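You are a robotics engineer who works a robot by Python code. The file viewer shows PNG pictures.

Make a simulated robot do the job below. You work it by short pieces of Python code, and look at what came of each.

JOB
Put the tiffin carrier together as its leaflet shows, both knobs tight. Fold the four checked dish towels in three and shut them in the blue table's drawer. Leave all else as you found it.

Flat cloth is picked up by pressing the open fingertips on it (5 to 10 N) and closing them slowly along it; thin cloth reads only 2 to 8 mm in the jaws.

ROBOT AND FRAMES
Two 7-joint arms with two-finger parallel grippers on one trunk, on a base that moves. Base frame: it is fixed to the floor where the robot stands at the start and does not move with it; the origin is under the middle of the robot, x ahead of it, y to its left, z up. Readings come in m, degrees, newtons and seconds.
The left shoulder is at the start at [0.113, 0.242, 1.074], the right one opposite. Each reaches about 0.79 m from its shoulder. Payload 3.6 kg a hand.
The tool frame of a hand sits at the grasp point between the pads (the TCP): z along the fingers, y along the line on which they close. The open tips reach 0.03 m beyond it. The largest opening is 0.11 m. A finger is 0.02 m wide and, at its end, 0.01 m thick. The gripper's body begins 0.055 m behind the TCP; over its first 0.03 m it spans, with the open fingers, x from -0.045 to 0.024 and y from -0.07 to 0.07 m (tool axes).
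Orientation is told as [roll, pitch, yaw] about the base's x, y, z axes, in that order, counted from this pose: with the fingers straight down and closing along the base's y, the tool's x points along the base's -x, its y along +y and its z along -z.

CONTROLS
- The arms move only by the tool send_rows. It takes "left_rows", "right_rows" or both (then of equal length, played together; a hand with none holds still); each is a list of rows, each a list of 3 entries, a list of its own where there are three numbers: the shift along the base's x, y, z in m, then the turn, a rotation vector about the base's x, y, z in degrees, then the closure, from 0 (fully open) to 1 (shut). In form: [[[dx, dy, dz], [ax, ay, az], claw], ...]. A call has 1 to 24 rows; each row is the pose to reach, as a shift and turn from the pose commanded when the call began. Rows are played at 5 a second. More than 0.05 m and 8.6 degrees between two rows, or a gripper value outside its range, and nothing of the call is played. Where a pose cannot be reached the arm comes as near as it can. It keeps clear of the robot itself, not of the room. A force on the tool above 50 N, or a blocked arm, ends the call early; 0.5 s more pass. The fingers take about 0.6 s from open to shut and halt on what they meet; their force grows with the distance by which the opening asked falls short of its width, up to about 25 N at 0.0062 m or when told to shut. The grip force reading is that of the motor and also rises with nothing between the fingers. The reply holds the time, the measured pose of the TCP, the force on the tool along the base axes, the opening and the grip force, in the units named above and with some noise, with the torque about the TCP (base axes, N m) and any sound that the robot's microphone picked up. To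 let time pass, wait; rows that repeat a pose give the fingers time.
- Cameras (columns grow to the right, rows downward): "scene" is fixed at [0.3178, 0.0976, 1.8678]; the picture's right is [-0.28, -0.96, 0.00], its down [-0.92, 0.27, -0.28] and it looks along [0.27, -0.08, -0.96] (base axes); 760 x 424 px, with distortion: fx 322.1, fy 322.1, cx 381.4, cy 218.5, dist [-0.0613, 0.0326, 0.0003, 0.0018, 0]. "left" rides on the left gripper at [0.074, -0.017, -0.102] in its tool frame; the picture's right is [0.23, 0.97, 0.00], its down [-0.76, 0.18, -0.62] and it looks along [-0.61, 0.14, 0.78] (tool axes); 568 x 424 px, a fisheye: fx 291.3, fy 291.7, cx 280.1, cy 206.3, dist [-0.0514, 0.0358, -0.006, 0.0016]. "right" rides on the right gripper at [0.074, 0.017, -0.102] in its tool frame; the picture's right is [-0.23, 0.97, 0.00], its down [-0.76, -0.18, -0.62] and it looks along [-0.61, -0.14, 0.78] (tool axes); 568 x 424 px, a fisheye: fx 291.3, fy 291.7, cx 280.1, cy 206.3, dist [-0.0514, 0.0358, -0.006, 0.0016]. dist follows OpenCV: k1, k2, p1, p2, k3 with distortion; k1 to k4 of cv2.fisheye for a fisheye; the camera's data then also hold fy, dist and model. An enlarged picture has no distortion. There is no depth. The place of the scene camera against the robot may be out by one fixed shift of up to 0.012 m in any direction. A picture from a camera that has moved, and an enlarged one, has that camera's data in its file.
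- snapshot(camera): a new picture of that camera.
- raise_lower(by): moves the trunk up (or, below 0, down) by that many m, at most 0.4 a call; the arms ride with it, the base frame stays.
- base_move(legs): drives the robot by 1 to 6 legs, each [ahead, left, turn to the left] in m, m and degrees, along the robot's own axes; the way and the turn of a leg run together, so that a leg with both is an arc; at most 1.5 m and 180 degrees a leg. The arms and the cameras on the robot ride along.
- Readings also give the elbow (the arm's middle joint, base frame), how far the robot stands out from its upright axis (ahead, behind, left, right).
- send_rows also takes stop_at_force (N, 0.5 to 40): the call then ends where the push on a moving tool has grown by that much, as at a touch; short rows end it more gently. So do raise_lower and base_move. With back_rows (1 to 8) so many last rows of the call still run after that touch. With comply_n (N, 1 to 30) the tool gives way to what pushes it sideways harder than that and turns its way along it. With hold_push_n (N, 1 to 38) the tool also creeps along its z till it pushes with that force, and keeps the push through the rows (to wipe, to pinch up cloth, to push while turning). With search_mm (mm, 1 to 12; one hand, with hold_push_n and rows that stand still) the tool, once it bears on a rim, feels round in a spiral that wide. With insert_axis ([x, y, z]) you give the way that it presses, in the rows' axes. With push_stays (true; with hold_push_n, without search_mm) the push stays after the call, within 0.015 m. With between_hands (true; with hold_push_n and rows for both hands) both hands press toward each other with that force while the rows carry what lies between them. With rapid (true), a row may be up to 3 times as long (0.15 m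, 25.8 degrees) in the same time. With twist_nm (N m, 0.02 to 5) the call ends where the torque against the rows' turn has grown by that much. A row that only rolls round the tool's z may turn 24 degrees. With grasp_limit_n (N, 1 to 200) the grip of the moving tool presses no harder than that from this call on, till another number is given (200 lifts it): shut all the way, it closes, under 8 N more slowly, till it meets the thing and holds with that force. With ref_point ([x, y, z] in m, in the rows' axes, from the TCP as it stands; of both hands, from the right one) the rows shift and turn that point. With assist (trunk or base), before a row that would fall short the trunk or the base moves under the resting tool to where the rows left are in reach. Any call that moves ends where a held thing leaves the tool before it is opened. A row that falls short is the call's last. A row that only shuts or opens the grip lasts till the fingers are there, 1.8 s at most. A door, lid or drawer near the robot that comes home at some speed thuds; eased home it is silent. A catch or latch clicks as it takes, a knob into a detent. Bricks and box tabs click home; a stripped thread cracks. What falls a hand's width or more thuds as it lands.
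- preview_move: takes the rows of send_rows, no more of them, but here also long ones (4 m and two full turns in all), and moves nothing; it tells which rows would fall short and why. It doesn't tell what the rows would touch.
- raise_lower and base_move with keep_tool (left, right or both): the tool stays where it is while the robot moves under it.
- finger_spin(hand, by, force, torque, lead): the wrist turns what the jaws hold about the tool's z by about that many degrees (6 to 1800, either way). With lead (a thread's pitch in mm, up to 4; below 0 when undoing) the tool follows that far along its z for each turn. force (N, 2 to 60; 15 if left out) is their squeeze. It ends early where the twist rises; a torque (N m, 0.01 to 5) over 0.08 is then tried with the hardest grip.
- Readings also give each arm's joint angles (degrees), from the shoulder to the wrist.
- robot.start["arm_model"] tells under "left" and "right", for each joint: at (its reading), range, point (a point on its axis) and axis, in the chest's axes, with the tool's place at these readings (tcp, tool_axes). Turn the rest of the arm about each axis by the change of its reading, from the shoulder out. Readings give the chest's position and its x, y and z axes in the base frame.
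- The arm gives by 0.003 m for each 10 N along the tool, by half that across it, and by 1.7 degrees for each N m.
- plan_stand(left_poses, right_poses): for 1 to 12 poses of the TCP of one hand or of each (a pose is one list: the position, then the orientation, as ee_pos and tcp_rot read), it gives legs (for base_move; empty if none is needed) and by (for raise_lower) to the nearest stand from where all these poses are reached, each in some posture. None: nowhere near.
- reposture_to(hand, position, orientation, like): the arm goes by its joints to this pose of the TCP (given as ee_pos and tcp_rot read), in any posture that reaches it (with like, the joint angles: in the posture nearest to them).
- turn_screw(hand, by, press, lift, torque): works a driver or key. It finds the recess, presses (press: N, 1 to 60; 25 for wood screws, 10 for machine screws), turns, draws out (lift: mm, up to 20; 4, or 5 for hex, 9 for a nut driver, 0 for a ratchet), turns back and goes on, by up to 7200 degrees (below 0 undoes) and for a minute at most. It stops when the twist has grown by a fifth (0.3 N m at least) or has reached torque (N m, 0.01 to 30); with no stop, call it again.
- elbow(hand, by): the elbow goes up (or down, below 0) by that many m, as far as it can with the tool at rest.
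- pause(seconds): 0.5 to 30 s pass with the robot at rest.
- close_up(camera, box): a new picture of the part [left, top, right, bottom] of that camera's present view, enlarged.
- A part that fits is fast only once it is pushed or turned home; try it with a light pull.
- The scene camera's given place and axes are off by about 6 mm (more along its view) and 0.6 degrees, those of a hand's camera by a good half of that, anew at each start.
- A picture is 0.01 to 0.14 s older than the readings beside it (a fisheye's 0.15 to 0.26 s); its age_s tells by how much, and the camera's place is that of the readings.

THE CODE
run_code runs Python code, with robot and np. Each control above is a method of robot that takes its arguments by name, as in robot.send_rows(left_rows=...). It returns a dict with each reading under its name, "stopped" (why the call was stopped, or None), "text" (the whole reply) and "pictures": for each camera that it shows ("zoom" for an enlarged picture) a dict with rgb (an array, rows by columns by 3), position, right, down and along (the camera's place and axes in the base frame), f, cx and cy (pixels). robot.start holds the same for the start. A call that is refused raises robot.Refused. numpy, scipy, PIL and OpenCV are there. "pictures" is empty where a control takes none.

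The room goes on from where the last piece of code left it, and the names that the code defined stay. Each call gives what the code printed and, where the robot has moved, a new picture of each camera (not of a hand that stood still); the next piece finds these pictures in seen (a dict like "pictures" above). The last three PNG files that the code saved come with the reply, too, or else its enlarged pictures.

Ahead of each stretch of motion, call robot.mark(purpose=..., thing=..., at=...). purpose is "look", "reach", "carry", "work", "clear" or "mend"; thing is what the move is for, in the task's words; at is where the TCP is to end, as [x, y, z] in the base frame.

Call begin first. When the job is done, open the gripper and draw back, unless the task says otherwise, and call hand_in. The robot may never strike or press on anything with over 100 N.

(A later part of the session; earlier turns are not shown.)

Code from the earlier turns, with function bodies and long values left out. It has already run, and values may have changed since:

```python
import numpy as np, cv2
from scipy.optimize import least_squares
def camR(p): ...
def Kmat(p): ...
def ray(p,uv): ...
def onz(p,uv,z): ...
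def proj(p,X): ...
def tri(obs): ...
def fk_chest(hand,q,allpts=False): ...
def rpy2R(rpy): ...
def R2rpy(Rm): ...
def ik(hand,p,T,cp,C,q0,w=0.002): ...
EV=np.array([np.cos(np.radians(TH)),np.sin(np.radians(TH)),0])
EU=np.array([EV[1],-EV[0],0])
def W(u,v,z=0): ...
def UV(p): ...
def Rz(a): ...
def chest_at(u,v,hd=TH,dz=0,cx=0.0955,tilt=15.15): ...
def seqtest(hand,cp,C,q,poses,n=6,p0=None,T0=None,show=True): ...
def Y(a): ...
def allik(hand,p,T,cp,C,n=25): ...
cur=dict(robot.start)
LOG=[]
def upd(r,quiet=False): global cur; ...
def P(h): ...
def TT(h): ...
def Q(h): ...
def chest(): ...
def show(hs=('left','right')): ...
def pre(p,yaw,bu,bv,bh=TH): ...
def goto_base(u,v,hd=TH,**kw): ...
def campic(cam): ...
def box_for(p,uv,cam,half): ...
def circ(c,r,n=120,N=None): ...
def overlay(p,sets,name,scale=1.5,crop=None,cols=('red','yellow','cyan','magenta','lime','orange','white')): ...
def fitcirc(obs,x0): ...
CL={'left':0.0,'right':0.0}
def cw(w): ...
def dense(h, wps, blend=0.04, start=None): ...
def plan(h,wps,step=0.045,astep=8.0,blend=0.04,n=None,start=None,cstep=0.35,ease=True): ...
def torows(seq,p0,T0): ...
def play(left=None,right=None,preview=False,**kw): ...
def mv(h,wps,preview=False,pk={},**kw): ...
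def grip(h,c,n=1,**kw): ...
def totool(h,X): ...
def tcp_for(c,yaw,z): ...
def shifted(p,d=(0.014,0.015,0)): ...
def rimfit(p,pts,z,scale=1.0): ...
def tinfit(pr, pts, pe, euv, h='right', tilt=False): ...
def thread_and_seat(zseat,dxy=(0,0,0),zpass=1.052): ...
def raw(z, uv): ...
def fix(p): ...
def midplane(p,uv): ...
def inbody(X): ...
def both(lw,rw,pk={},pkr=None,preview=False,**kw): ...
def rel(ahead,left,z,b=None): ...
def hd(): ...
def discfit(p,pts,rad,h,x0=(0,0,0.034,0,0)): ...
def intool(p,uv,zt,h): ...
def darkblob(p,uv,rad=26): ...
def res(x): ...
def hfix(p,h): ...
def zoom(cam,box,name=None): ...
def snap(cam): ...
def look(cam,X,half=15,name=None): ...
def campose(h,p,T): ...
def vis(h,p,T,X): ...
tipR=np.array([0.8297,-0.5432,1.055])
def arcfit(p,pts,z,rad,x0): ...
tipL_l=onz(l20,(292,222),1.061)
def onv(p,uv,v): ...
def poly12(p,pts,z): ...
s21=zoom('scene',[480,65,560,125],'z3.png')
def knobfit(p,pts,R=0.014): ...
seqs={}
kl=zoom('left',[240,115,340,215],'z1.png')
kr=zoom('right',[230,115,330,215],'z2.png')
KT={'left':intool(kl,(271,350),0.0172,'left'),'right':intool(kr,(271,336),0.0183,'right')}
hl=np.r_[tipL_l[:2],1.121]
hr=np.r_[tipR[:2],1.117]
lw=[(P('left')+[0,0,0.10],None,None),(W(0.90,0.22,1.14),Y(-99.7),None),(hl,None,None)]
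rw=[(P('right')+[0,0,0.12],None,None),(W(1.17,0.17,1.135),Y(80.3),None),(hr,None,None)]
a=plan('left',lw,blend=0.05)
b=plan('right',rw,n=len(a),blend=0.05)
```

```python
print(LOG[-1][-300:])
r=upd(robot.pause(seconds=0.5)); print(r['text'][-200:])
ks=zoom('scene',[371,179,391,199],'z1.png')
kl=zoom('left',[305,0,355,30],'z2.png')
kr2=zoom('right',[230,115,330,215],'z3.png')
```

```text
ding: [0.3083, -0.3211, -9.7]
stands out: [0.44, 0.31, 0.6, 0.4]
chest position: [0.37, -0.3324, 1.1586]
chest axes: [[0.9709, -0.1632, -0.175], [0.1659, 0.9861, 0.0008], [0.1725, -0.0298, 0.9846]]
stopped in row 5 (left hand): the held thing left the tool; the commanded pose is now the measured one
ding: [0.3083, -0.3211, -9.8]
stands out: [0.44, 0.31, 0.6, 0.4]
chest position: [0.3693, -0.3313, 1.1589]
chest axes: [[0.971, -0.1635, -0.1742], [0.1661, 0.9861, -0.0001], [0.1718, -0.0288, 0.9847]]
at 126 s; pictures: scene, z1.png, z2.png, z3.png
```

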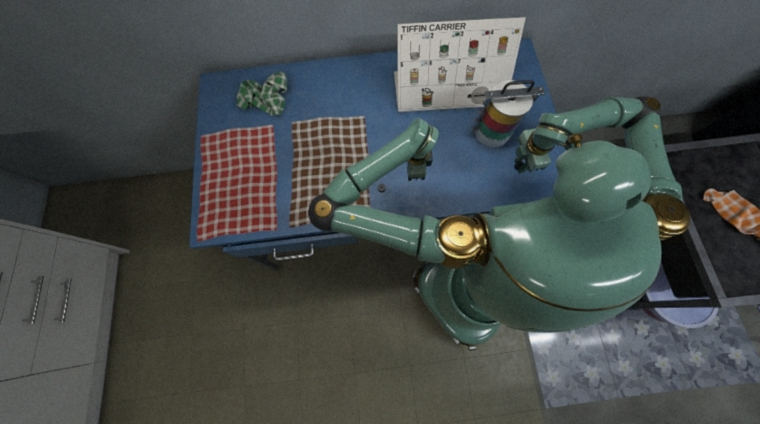

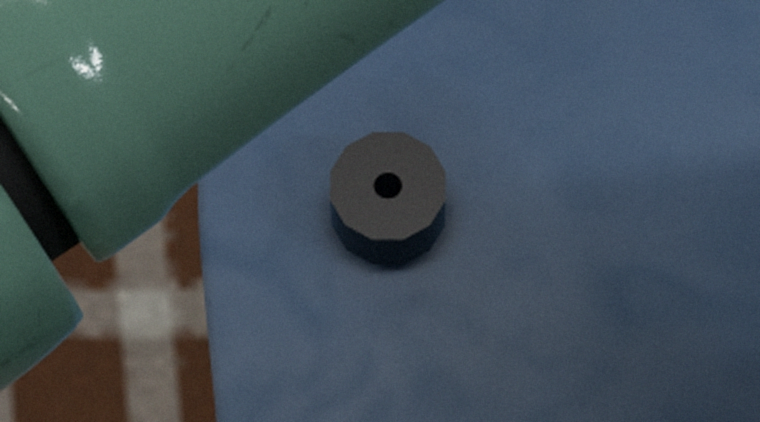

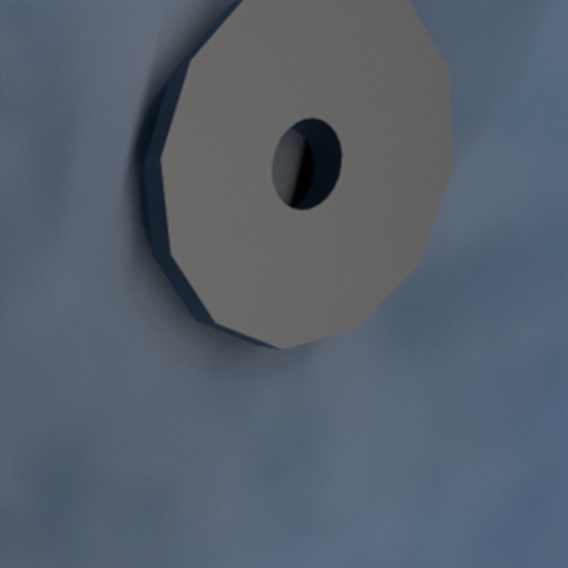

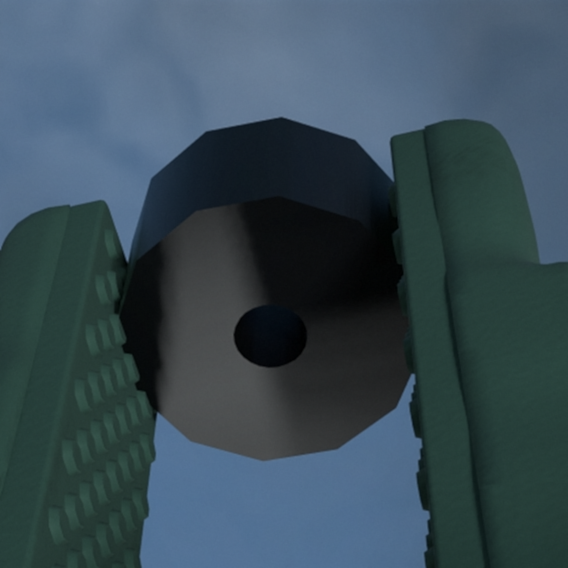

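```python
c,r_,a=poly12(ks,[(374,132),(404,132),(431,146),(446,171),(446,199),(432,224),(405,239),(374,239),(346,225),(330,200),(330,172),(346,147)],0.829); print(c,r_,a)
print(onz(kl,(307,163),0.835),tri([(kl,(307,163)),(ks,(388,185))]))
K1=onz(kl,(307,163),0.835)
yl=(a+15-90); yl=yl+30*round((-99-yl)/30); print('yaw',yl)
CL['left']=1.0
robot.mark(purpose='mend',thing='left knob',at=list(K1+[0,0,0.017]))
lw=[(K1+[0,0,0.10],Y(yl),cw(0.04)),(K1+[0,0,0.045],None,None)]
rw=[(W(1.17,0.17,1.135),Y(80.3),None),(hr,None,None)]
B=plan('right',rw,blend=0.05,step=0.035); A=plan('left',lw,blend=0.03,n=len(B))
r=play(left=A+[A[-1]]*2,right=B+[B[-1]]*2); show()
kl=look('left',K1,35,'z1.png'); kr2=zoom('right',[225,75,335,205],'z2.png')
s22=zoom('scene',[510,65,570,115],'z3.png')
```

```text
[ 0.7373 -0.0031  0.829 ] 0.01399576309628483 -1.1535659941850027
[ 0.7363 -0.0072  0.835 ] (array([ 0.7396, -0.0052,  0.821 ]), [0.0017418486483584887, 0.0017418486483585496])
yaw -106.153565994185
  >> left joints allow a turn about the tool's z of: [270.0, -70.0]
  >> right joints allow a turn about the tool's z of: [90.0, -270.0]
left p [ 0.7365 -0.0079  0.8799] uv [0.6604 0.1372 0.8799] rot [0.2, 0.0, -106.0] F [0.1, -0.1, -0.1] M [0.02, 0.03, 0.0] w 0.0401 g 0.1 q [  75.   83.  -81.  125. -130.   94.   98.] el [ 0.49 -0.09  1.13]
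right p [ 0.8295 -0.5433  1.1163] uv [1.1734 0.3164 1.1163] rot [-0.1, 0.2, 80.4] F [-0.1, 0.2, -0.5] M [-0.03, 0.0, -0.01] w 0.0259 g 25.5 q [ 116.   24.  -88.   77. -123.  128.   99.] el [1.38 0.13 1.24]
t 128.9 base [0.3083, -0.3211, -9.8] [ 1.0393 -0.2341] chest [0.3694, -0.3313, 1.1589] tilt 10.0
at 129 s; pictures: scene, right, left, z1.png, z2.png, z3.png
```

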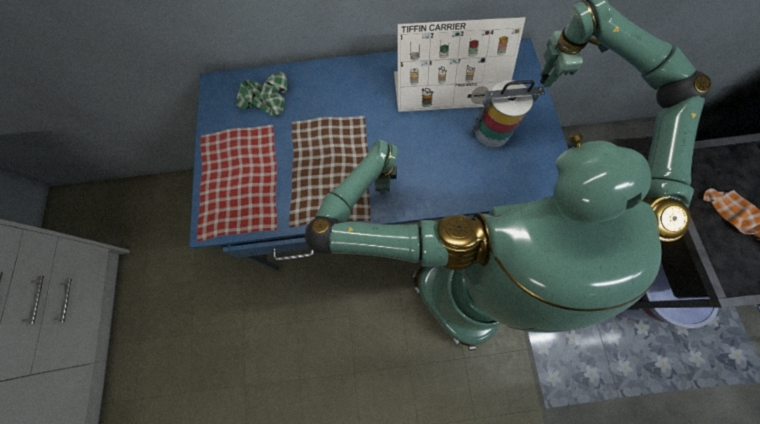

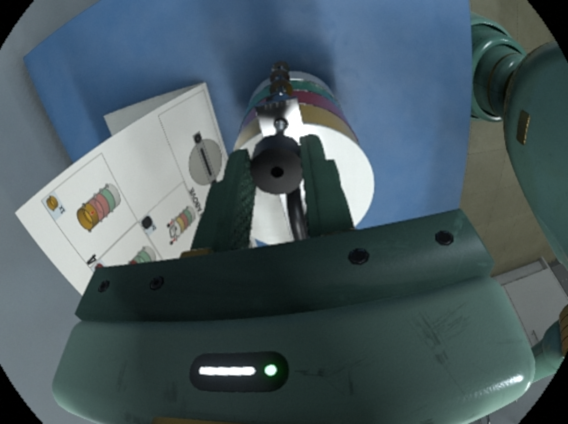

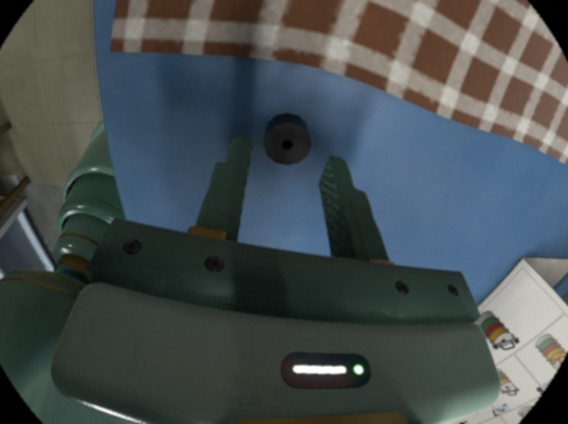

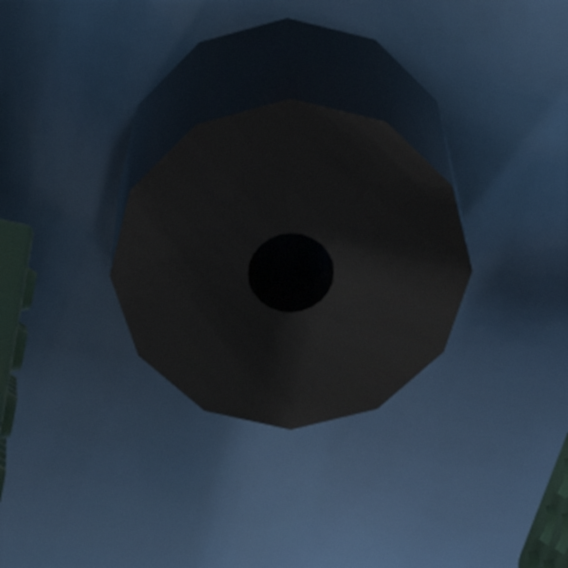

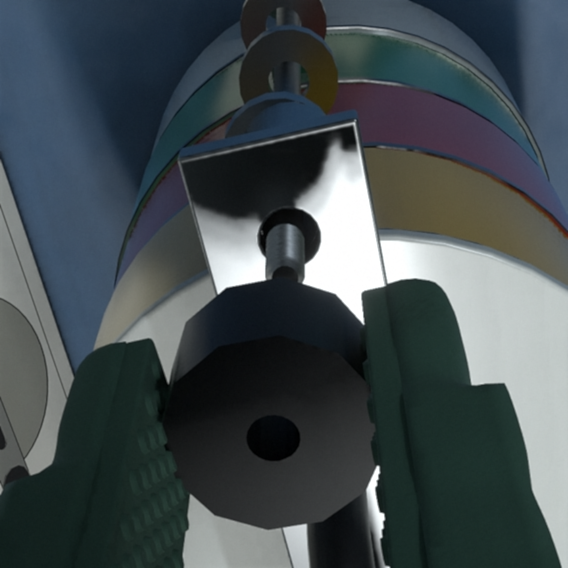

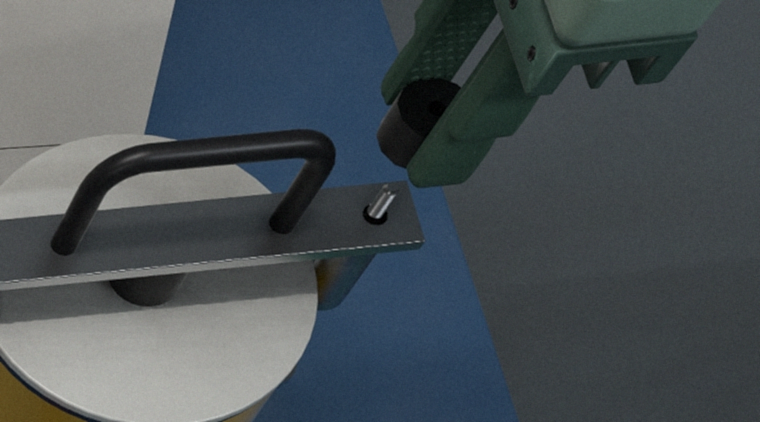

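```python
kk,e1=tri([(kr2,(273,438)),(s22,(436,108))]); tt,e2=tri([(kr2,(285,274)),(s22,(388,191))]); hh,e3=tri([(kr2,(289,236)),(s22,(375,215))])
print(UV(kk),e1,UV(tt),e2,UV(hh),e3); print('tip-knob',UV(tt)-UV(kk))
kp=P('right')+TT('right')@KT['right']; print('knob by tool',UV(kp))
for z in (1.055,1.058,1.061): print(z,UV(onz(kr2,(285,274),z))-UV(kp))
print('rod low',UV(onz(kr2,(289,80),0.952)),UV(onz(kr2,(287,22),0.903)))
print('left knob',knobfit(kl,[(289,99),(384,121),(451,185),(471,270),(445,350),(378,408),(291,428),(205,409),(139,354),(111,274),(129,190),(195,123)],0.01345))
```

```text
[1.1714 0.3172 1.0945] [0.0010314816752461597, 0.001031481675246238] [1.1738 0.3155 1.0522] [0.0009501628468841387, 0.0009501628468838478] [1.1745 0.3148 1.0397] [0.0010021301206360217, 0.0010021301206360072]
tip-knob [ 0.0023 -0.0017 -0.0423]
knob by tool [1.1732 0.3174 1.098 ]
1.055 [ 0.0012 -0.0013 -0.043 ]
1.058 [ 0.0025 -0.0017 -0.04  ]
1.061 [ 0.0038 -0.002  -0.037 ]
rod low [1.1739 0.3161 0.952 ] [1.1747 0.3166 0.903 ]
left knob (array([ 0.7372, -0.0049,  0.8372]), np.float64(0.013449999999999983), np.float64(-1.7679289464005912))
at 129 s; pictures: none, as the robot has not moved
```

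```python
robot.mark(purpose='carry',thing='right knob',at=list(P('right')-[0,0,0.028]))
p=P('right')+0.002*EU-0.0015*EV; a=p.copy(); a[2]=1.097; p[2]=1.080
r=mv('right',[(a,None,None)],pk=dict(step=0.008))
r=mv('right',[(p,None,None)],pk=dict(step=0.002),stop_at_force=2.5); show(['right'])
kr2=zoom('right',[245,135,310,205],'z2.png')
s22=zoom('scene',[530,80,555,100],'z3.png')
```

```text
>> right joints allow a turn about the tool's z of: [90.0, -280.0]
STOPPED: stopped in row 6 (right hand): the force on the tool changed by as much as was asked; the commanded pose now lies on the row's line, as far along as the tool got
  >> right joints allow a turn about the tool's z of: [90.0, -280.0]
  >> stopped in row 6 (right hand): the force on the tool changed by as much as was asked; the commanded pose now lies on the row's line, as far along as the tool got
right p [ 0.8285 -0.545   1.0916] uv [1.1752 0.3157 1.0916] rot [0.0, 0.2, 80.4] F [-0.1, -0.3, 0.2] M [-0.05, 0.04, 0.0] w 0.0252 g 25.0 q [ 113.   26.  -87.   80. -124.  125.  102.] el [1.39 0.13 1.22]
t 131.7 base [0.3083, -0.3211, -9.8] [ 1.0393 -0.2341] chest [0.3693, -0.3314, 1.1589] tilt 10.0
at 132 s; pictures: scene, right, z2.png, z3.png
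```

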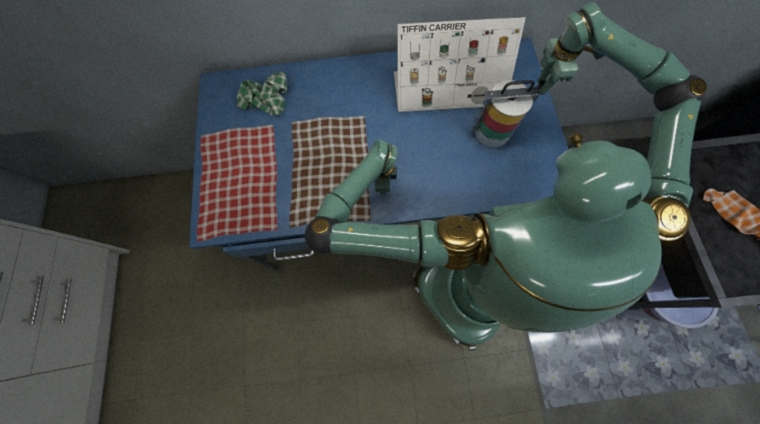

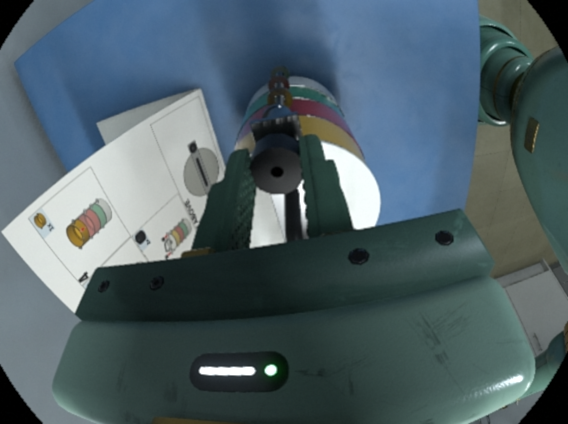

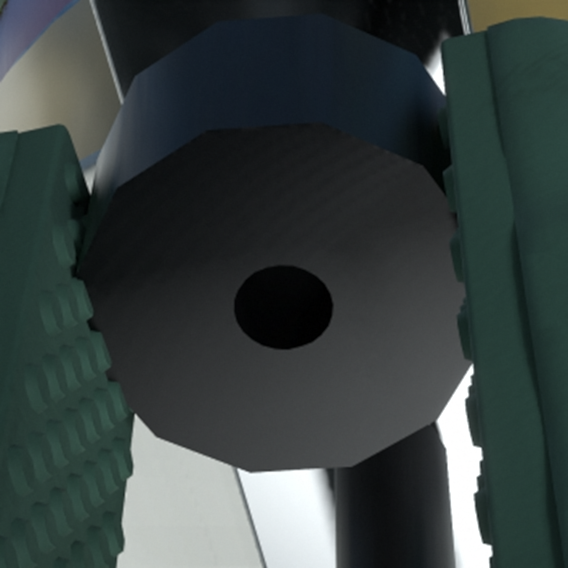

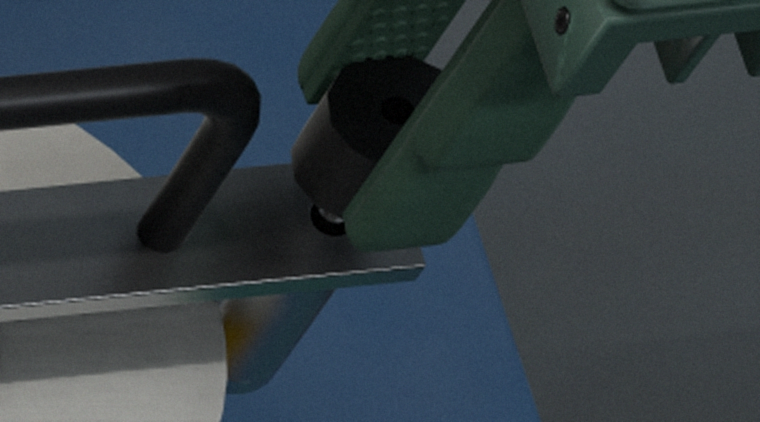

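```python
pts=[(205,132),(322,123),(421,167),(437,422),(350,467),(251,472),(157,437),(113,190)]
print(discfit(kr2,pts,0.0134,'right',(0,0,0.018,0,0)))
X=intool(kr2,np.array(pts,float),0.0183,'right'); c=intool(kr2,(283,307),0.0183,'right'); d=X-c; print(c,np.linalg.norm(d,axis=1),np.degrees(np.arctan2(d[:,1],d[:,0])))
print('bottom',intool(kr2,np.array([(243,15),(315,13),(410,52),(135,75)],float),0.0343,'right')-[c[0],c[1],0])
X=intool(kr,np.array([(281,197),(195,211),(338,448),(265,460),(192,441)],float),0.0183,'right'); d=X-KT['right']; print(np.degrees(np.arctan2(d[:,1],d[:,0])))
overlay(s22,[circ(hh+[0,0,z],0.0134,60) for z in (0.0125,0.0285)]+[circ(hh,0.005,30),[hh+[0,0,0.0285]]],'z3.png')
```

```text
(array([ 0.0011, -0.0005,  0.0159]), array([1.2254, 1.4981]), np.float64(6.352174567871363e-05))
[-0.0003 -0.0008  0.0183] [0.0134 0.0134 0.0134 0.0138 0.0136 0.0135 0.0135 0.0136] [  -7.2799   23.9656   53.6343  144.4425  173.8916 -156.8899 -126.8366  -37.8808]
bottom [[ 0.0133  0.0002  0.0343]
 [ 0.0124  0.005   0.0343]
 [ 0.0082  0.0106  0.0343]
 [ 0.0108 -0.008   0.0343]]
[81.871  82.0742 75.6768 75.9975 77.042 ]
at 132 s; pictures: z3.png
```

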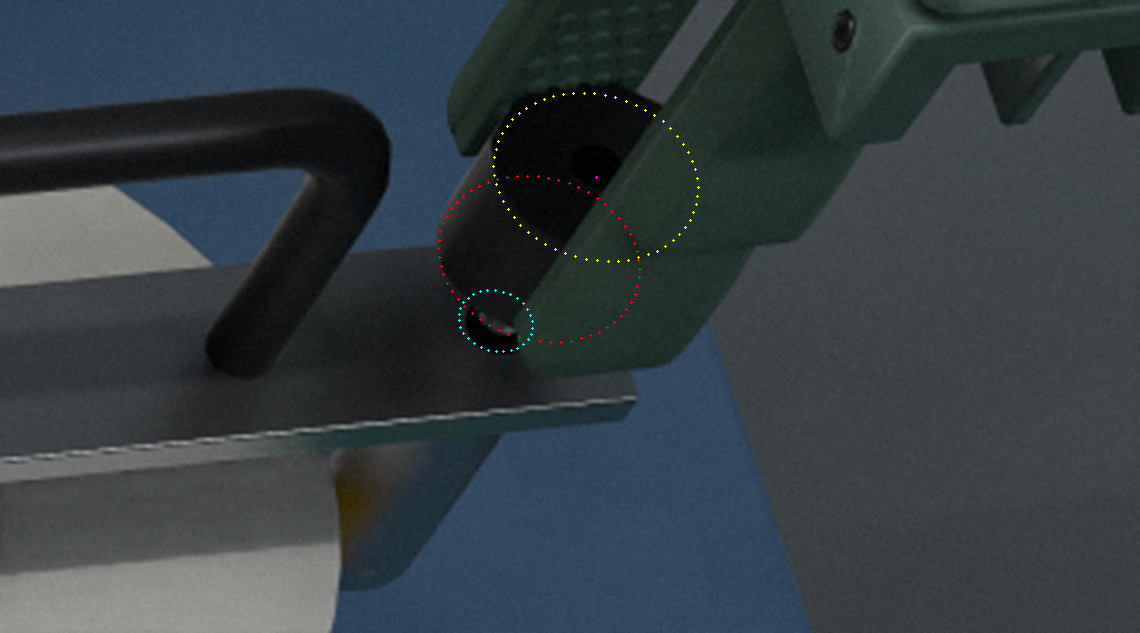

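```python
robot.mark(purpose='work',thing='right knob',at=list(P('right')-[0,0,0.01]))
r=upd(robot.send_rows(right_rows=[[[0,0,0],[0,0,0],1.0]]*3,hold_push_n=6,search_mm=2)); print(r['text'].split('chest axes')[1]); show(['right'])
kr2=zoom('right',[245,135,310,205],'z2.png')
s22=zoom('scene',[530,80,555,100],'z3.png')
```

```text
: [[0.9711, -0.1635, -0.1739], [0.166, 0.9861, -0.0003], [0.1715, -0.0286, 0.9848]]
right p [ 0.8283 -0.5469  1.0803] uv [1.1771 0.3158 1.0803] rot [-0.1, -0.6, 79.2] F [0.2, 2.0, 4.2] M [0.13, 0.03, 0.03] w 0.0252 g 24.7 q [ 112.   27.  -87.   81. -123.  123.  104.] el [1.4  0.13 1.22]
t 149.7 base [0.3083, -0.321, -9.8] [ 1.0392 -0.2341] chest [0.369, -0.3311, 1.1589] tilt 10.0
at 150 s; pictures: scene, right, z2.png, z3.png
```

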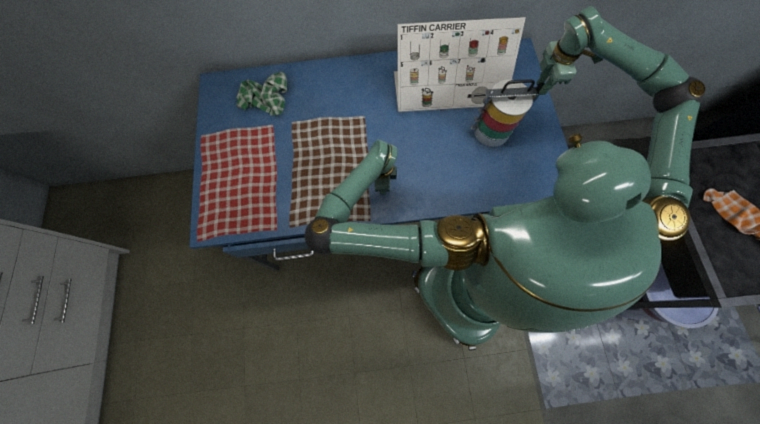

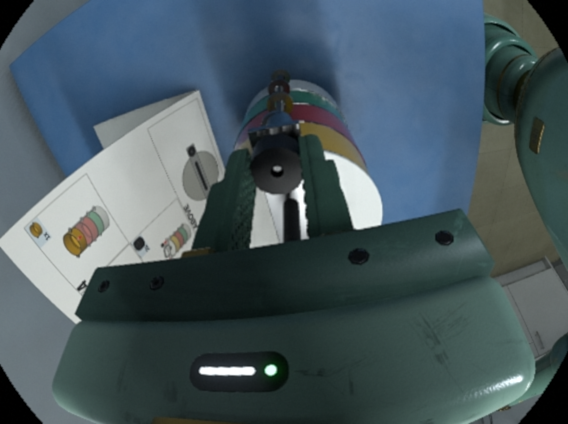

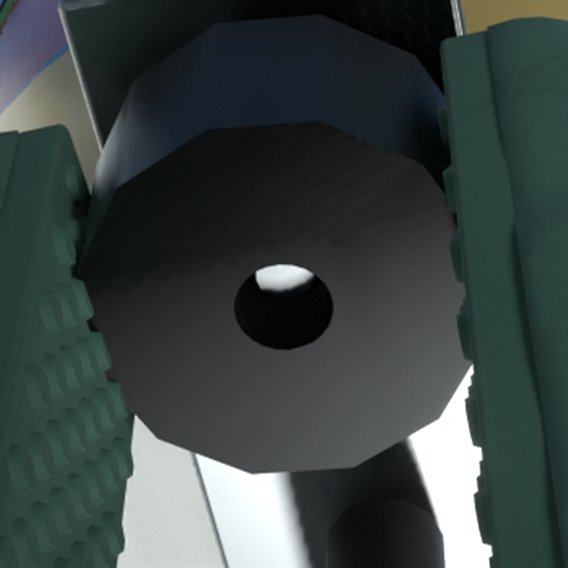

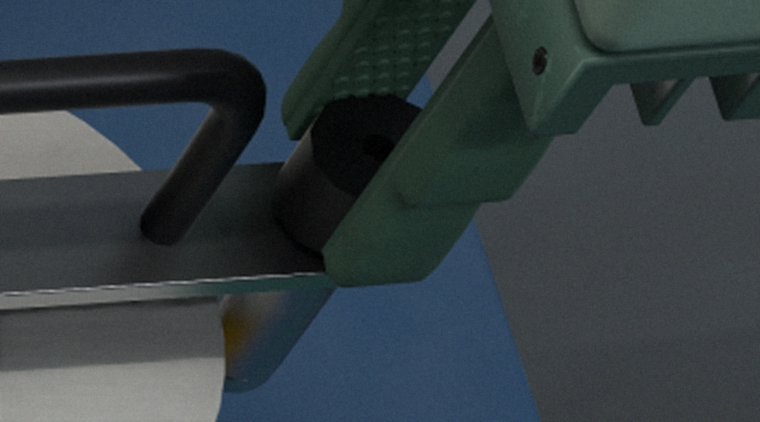

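```python
r=upd(robot.finger_spin(hand='right',by=45,force=15,lead=1.0)); print(r['text'].split('chest axes')[1]); show(['right'])
kr2=zoom('right',[235,125,320,215],'z2.png')
s22=zoom('scene',[530,80,555,100],'z3.png')
```

```text
: [[0.971, -0.1636, -0.1741], [0.1662, 0.9861, 0.0], [0.1717, -0.029, 0.9847]]
fingers rolled: 45.0
strokes: 1
right p [ 0.8282 -0.5476  1.077 ] uv [1.1778 0.3158 1.077 ] rot [0.2, -0.3, 35.5] F [0.2, 0.1, -0.4] M [-0.01, 0.04, 0.01] w 0.0394 g 0.0 q [ 109.   27.  -84.   82. -128.  126.  146.] el [1.4  0.13 1.21]
t 152.8 base [0.3083, -0.3211, -9.8] [ 1.0393 -0.2341] chest [0.3694, -0.3315, 1.1592] tilt 10.0
at 153 s; pictures: scene, right, z2.png, z3.png
```

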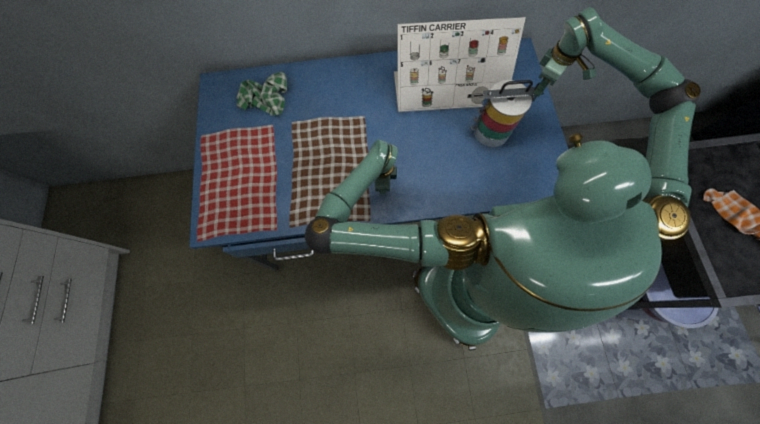

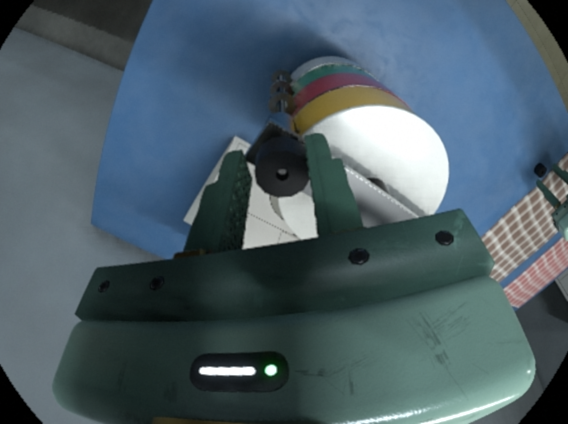

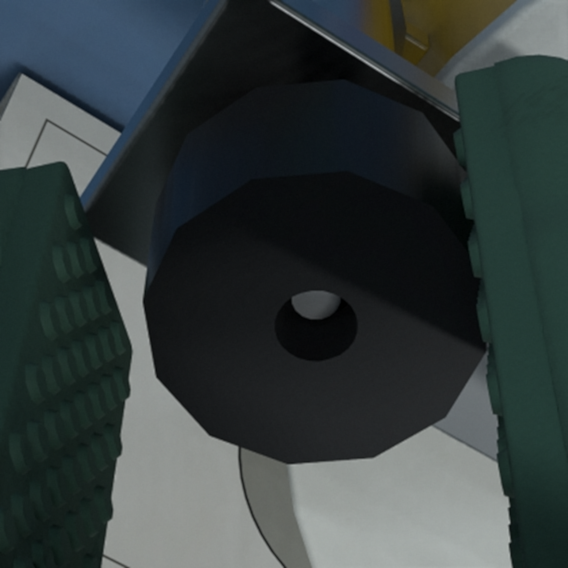

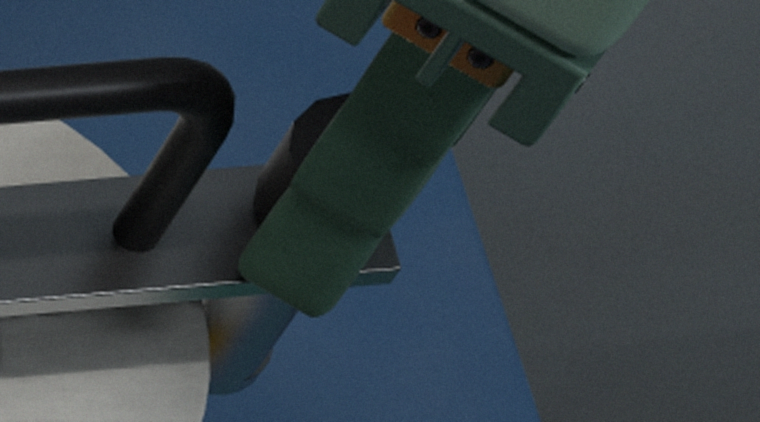

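```python
pts=[(228,174),(333,168),(421,203),(482,348),(447,417),(377,457),(292,463),(211,437),(157,378),(144,301),(155,222)]
X=intool(kr2,np.array(pts,float),0.016,'right'); c=intool(kr2,(316,324),0.016,'right'); print(c,np.linalg.norm(X-c,axis=1))
print(discfit(kr2,pts,0.0134,'right',(0,0,0.018,0,0)))
s23=zoom('scene',[480,65,560,125],'z3.png')
s24=zoom('scene',[465,105,535,155],'z1.png')
print(UV(onz(s21,(177,210),1.04)),UV(onz(s21,(437,185),1.04)))
```

```text
[-0.0005  0.002   0.016 ] [0.0143 0.0133 0.0129 0.0131 0.0136 0.0136 0.0135 0.0136 0.0135 0.0133 0.0148]
(array([-0.0001,  0.0015,  0.0157]), array([-3.3014,  6.5693]), np.float64(0.0006354063786552493))
[1.0195 0.3167 1.04  ] [1.1392 0.3145 1.04  ]
at 153 s; pictures: z3.png, z1.png
```

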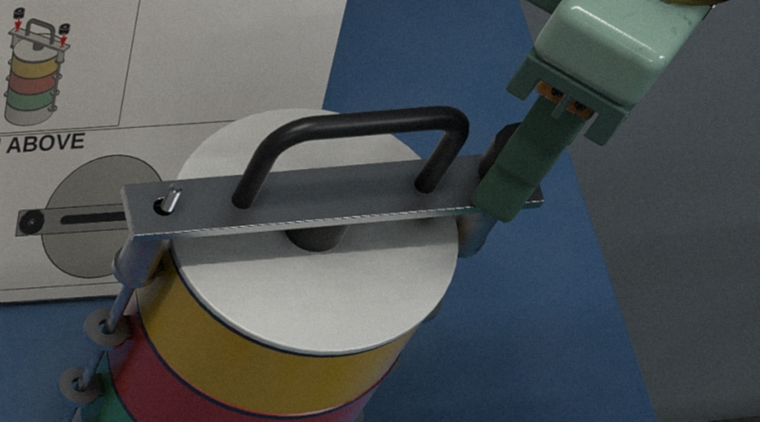

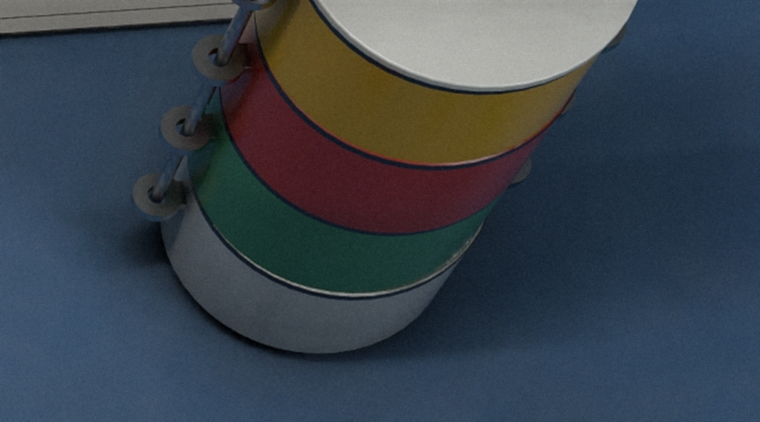

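```python
kw_=P('right')+TT('right')@np.array([-0.0002,0.0027,0]); kw_[2]=1.0785
CL['right']=cw(0.036)
B=plan('right',[(kw_,Y(130),cw(0.036))],astep=8.4,step=0.01)
gl=np.array([0.7372,-0.0049,0.8522])
A=plan('left',[(gl+[0,0,0.012],Y(-106.8),cw(0.036)),(gl,None,None)],n=len(B),step=0.012,blend=0.006)
robot.mark(purpose='mend',thing='left knob',at=list(gl))
r=play(left=A+[A[-1]],right=B+[B[-1]]); show()
kr2=zoom('right',[235,125,320,215],'z2.png')
kl=zoom('left',[245,125,330,215],'z1.png')
```

```text
>> left joints allow a turn about the tool's z of: [270.0, -70.0]
  >> right joints allow a turn about the tool's z of: [140.0, -230.0]
left p [ 0.737  -0.0044  0.8521] uv [0.6568 0.1371 0.8521] rot [0.1, -0.1, -107.0] F [0.1, 0.1, 0.0] M [0.0, 0.01, 0.0] w 0.037 g 0.0 q [  71.   82.  -82.  122. -131.   89.   98.] el [ 0.49 -0.09  1.13]
right p [ 0.8273 -0.5452  1.0789] uv [1.1756 0.3145 1.0789] rot [-0.1, 0.3, 129.9] F [0.3, 0.1, -0.5] M [-0.01, 0.05, 0.0] w 0.0365 g 0.2 q [ 117.   26.  -95.   82. -115.  116.   57.] el [1.39 0.13 1.24]
t 156.0 base [0.3083, -0.321, -9.8] [ 1.0392 -0.2341] chest [0.3693, -0.3313, 1.1593] tilt 10.0
at 156 s; pictures: scene, right, left, z2.png, z1.png
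```

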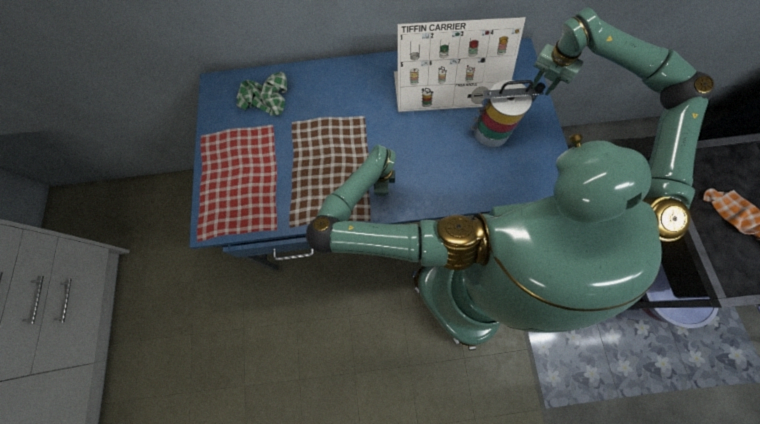

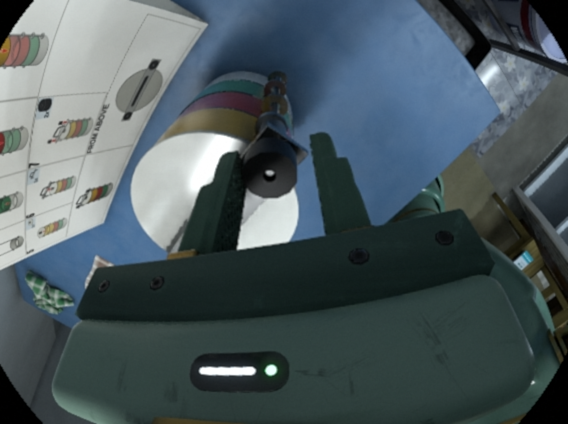

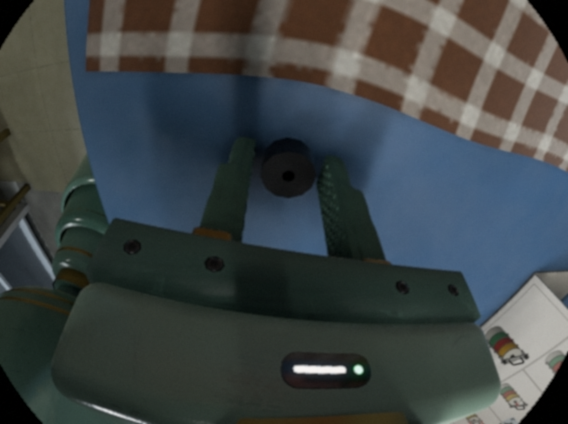

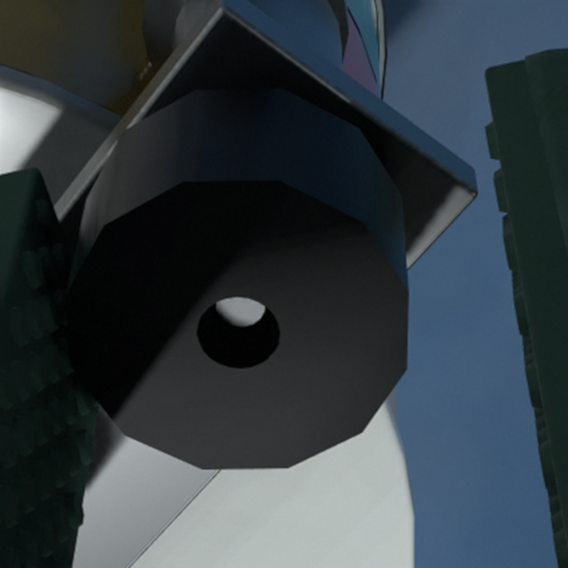

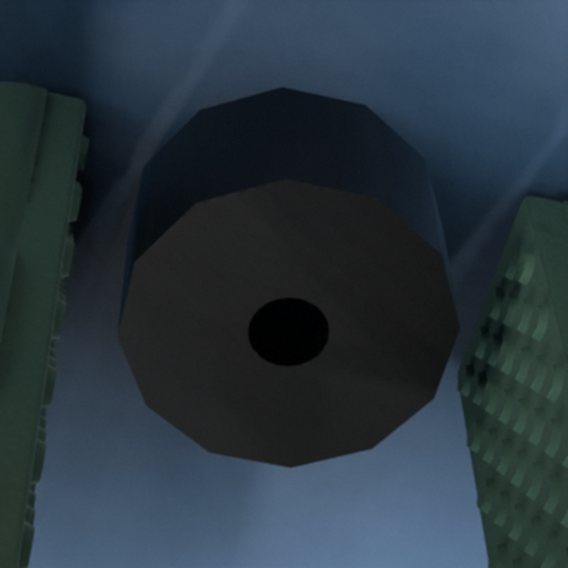

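```python
def knobtool(p,pts,h,R=0.0139):
    def f(x):
        X=intool(p,np.array(pts,float),x[2],h); return np.hypot(X[:,0]-x[0],X[:,1]-x[1])-R
    s=least_squares(f,[0,0,0.02],x_scale=0.01); X=intool(p,np.array(pts,float),s.x[2],h)-s.x
    a=np.arctan2(X[:,1],X[:,0]); return s.x,np.degrees(np.angle(np.exp(12j*a).mean())/12),np.abs(s.fun).max()
print('right',knobtool(kr2,[(185,182),(284,181),(363,222),(407,291),(407,369),(363,432),(288,468),(202,468),(125,435),(104,226)],'right'))
print('left',knobtool(kl,[(288,179),(377,200),(439,255),(459,325),(433,399),(371,449),(291,466),(208,452),(146,404),(119,333),(135,261),(197,203)],'left'))
```

```text
right (array([-0.0027, -0.0058,  0.02  ]), np.float64(-2.546883425760295), np.float64(8.501111589453991e-05))
left (array([-0.0031,  0.0011,  0.0207]), np.float64(-14.728770290331804), np.float64(0.00014444630898807417))
at 156 s; pictures: none, as the robot has not moved
```

```python
pl=P('left')+TT('left')@np.array([-0.003,0.0007,0.0012]); Tl=TT('left')
pr=P('right')+TT('right')@np.array([-0.0024,-0.0049,0.0]); Tr=TT('right')
r=play(left=[(pl,Tl,cw(0.034))]*2,right=[(pr,Tr,cw(0.036))]*2)
r=grip('left',1.0,grasp_limit_n=15); show(['left'])
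kl0=zoom('left',[245,125,330,215],'z1.png')
robot.mark(purpose='carry',thing='left knob',at=list(tipL_l+[0,0,0.03]))
s=plan('left',[(P('left')+[0,0,0.02],None,None)],step=0.007); r=play(left=s+[s[-1]]); show()
kl=zoom('left',[245,125,330,215],'z2.png')
kr2=zoom('right',[235,125,320,215],'z3.png')
```

```text
>> left joints allow a turn about the tool's z of: [270.0, -70.0]
  >> right joints allow a turn about the tool's z of: [140.0, -230.0]
left p [ 0.7368 -0.0073  0.851 ] uv [0.6597 0.1374 0.851 ] rot [0.1, -0.1, -107.0] F [0.6, -0.1, 1.2] M [0.0, 0.0, 0.0] w 0.0262 g 14.0 q [  71.   82.  -82.  122. -131.   89.   99.] el [ 0.49 -0.09  1.12]
t 157.9 base [0.3083, -0.3211, -9.8] [ 1.0393 -0.2341] chest [0.3692, -0.3314, 1.1593] tilt 10.0
  >> left joints allow a turn about the tool's z of: [270.0, -70.0]
left p [ 0.7366 -0.0076  0.8702] uv [0.66   0.1372 0.8702] rot [0.0, -0.1, -107.0] F [-0.1, 0.1, -0.6] M [-0.01, 0.0, 0.01] w 0.0262 g 14.4 q [  73.   83.  -81.  124. -130.   92.   97.] el [ 0.49 -0.09  1.13]
right p [ 0.8293 -0.5397  1.0789] uv [1.1699 0.3156 1.0789] rot [-0.1, 0.3, 129.8] F [0.1, 0.1, -0.4] M [-0.01, 0.02, 0.01] w 0.0365 g 0.1 q [ 117.   25.  -95.   81. -115.  116.   57.] el [1.39 0.13 1.24]
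t 159.0 base [0.3083, -0.321, -9.8] [ 1.0392 -0.2341] chest [0.3692, -0.3313, 1.1593] tilt 10.0
at 159 s; pictures: scene, right, left, z1.png, z2.png, z3.png
```

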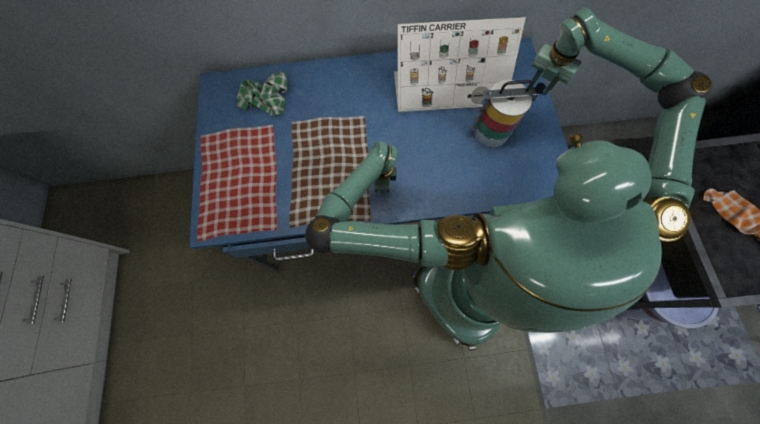

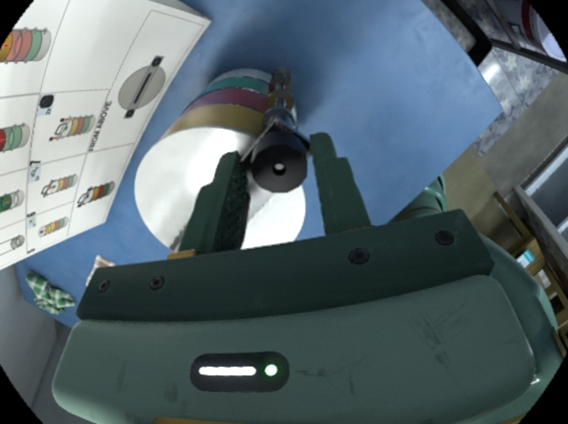

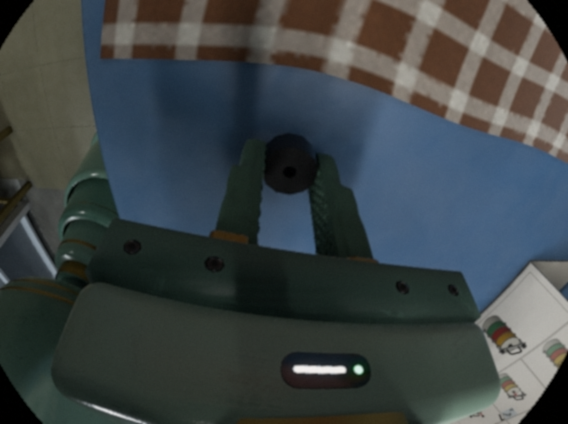

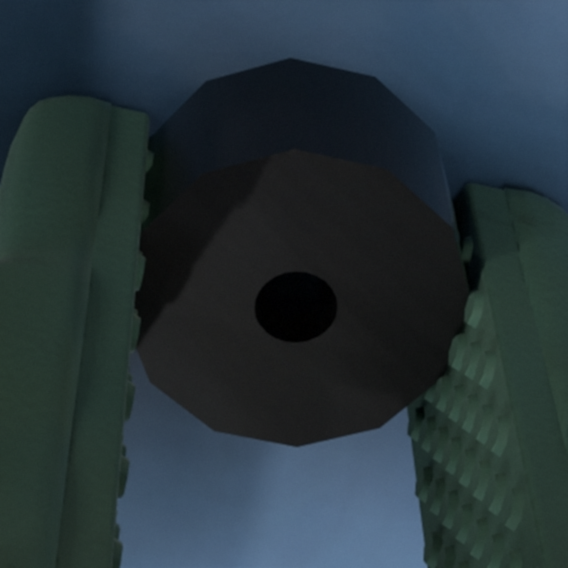

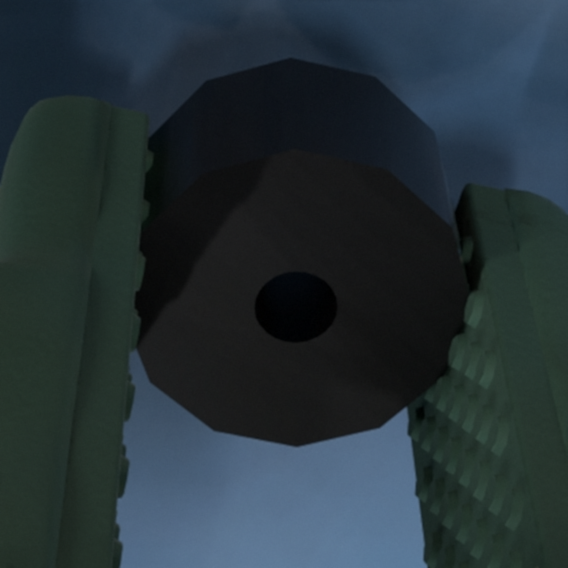

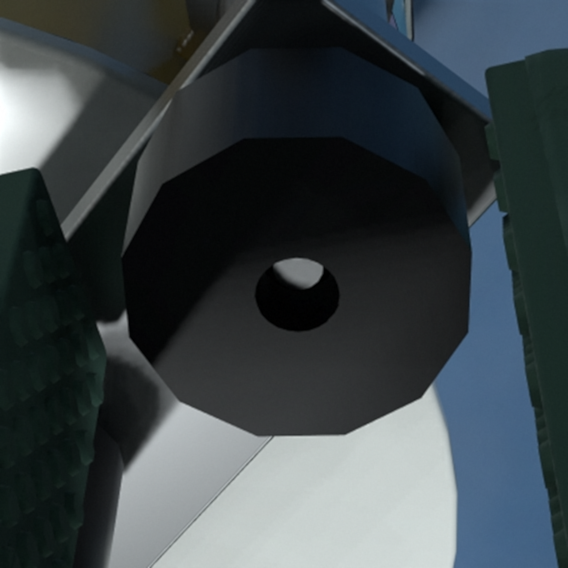

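```python
robot.mark(purpose='work',thing='right knob',at=list(P('right')))
r=upd(robot.finger_spin(hand='right',by=100,force=15,lead=1.0)); print(r['text'].split('chest axes')[1]); show(['right'])
kr2=zoom('right',[235,125,320,215],'z2.png')
s23=zoom('scene',[480,65,560,125],'z3.png')
```

```text
: [[0.971, -0.1634, -0.1744], [0.166, 0.9861, 0.0001], [0.172, -0.029, 0.9847]]
fingers rolled: 100.0
strokes: 2
right p [ 0.8307 -0.5402  1.0786] uv [1.1701 0.3171 1.0786] rot [-0.2, -0.1, 29.8] F [0.2, 0.0, -0.5] M [-0.01, 0.04, 0.0] w 0.0406 g 0.2 q [ 112.   25.  -87.   81. -124.  124.  154.] el [1.39 0.13 1.22]
t 164.2 base [0.3083, -0.321, -9.8] [ 1.0392 -0.2341] chest [0.3695, -0.3315, 1.1588] tilt 10.0
at 164 s; pictures: scene, right, z2.png, z3.png
```

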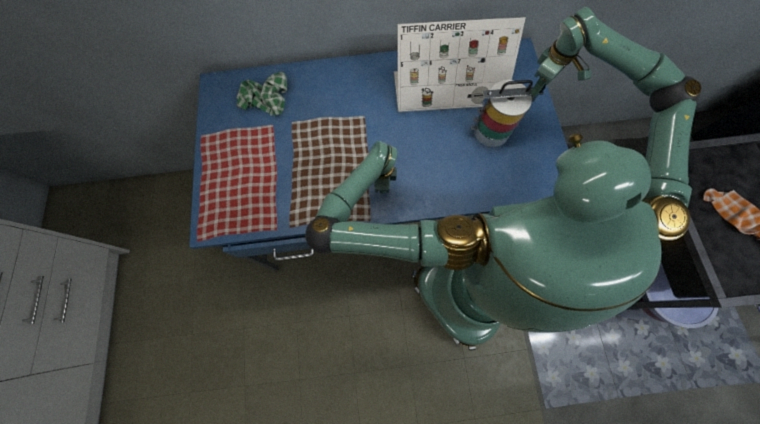

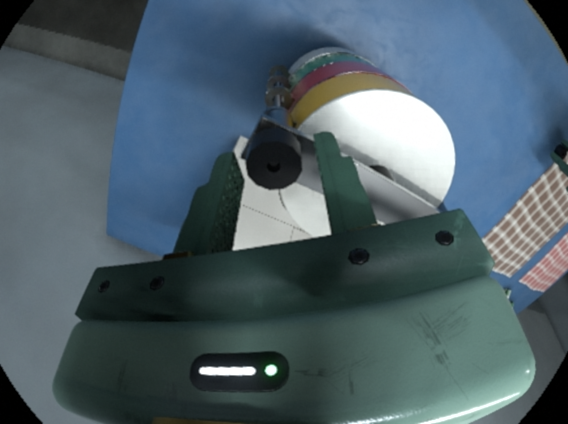

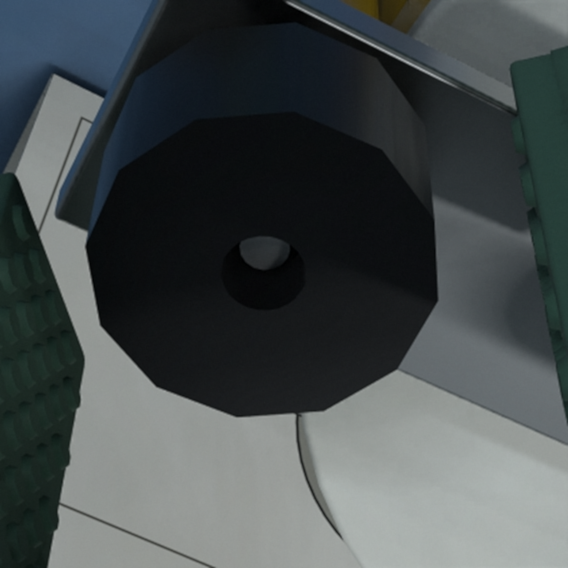

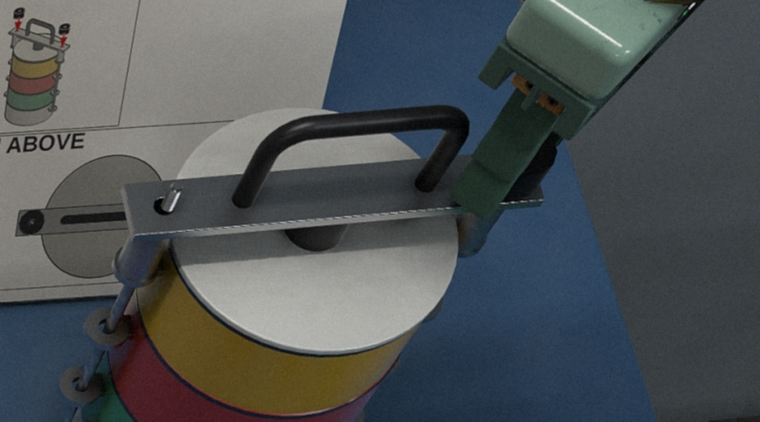

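```python
def roll_rows(h,angles,c):
    z=TT(h)[:,2]
    return [[[0,0,0],[float(x) for x in z*a],c] for a in angles]
def stroke(h,back,turn,twist,wopen=0.036,nturn=None,**kw):
    n=int(np.ceil(back/23.5))
    if back>0:
        rows=roll_rows(h,np.linspace(0,-back,n+1)[1:],cw(wopen)); rows.append(rows[-1][:2]+[1.0])
        r=upd(robot.send_rows(**{h+'_rows':rows},**kw))
    else: r=grip(h,1.0,**kw)
    y0=cur[h+'_tcp_rot'][2]; w=cur[h+'_gripper_width']
    n=nturn or int(np.ceil(turn/20))
    r=upd(robot.send_rows(**{h+'_rows':roll_rows(h,np.linspace(0,turn,n+1)[1:],1.0)},twist_nm=twist)); CL[h]=1.0
    print(h,'from',y0,'to',cur[h+'_tcp_rot'][2],'w',w,cur[h+'_gripper_width'],'F',cur[h+'_contact_force'],'M',cur[h+'_moment'],'uv',UV(P(h)),r['text'].split('chest axes')[1].split('\n')[1:])
    return r
r=stroke('right',93,90,0.07,grasp_limit_n=15)
kr2=zoom('right',[235,125,320,215],'z2.png')
```

```text
right from 123.0 to 33.0 w 0.0257 0.0254 F [-0.1, -0.6, -0.4] M [-0.04, 0.03, 0.01] uv [1.1705 0.3164 1.0775] []
at 168 s; pictures: scene, right, z2.png
```

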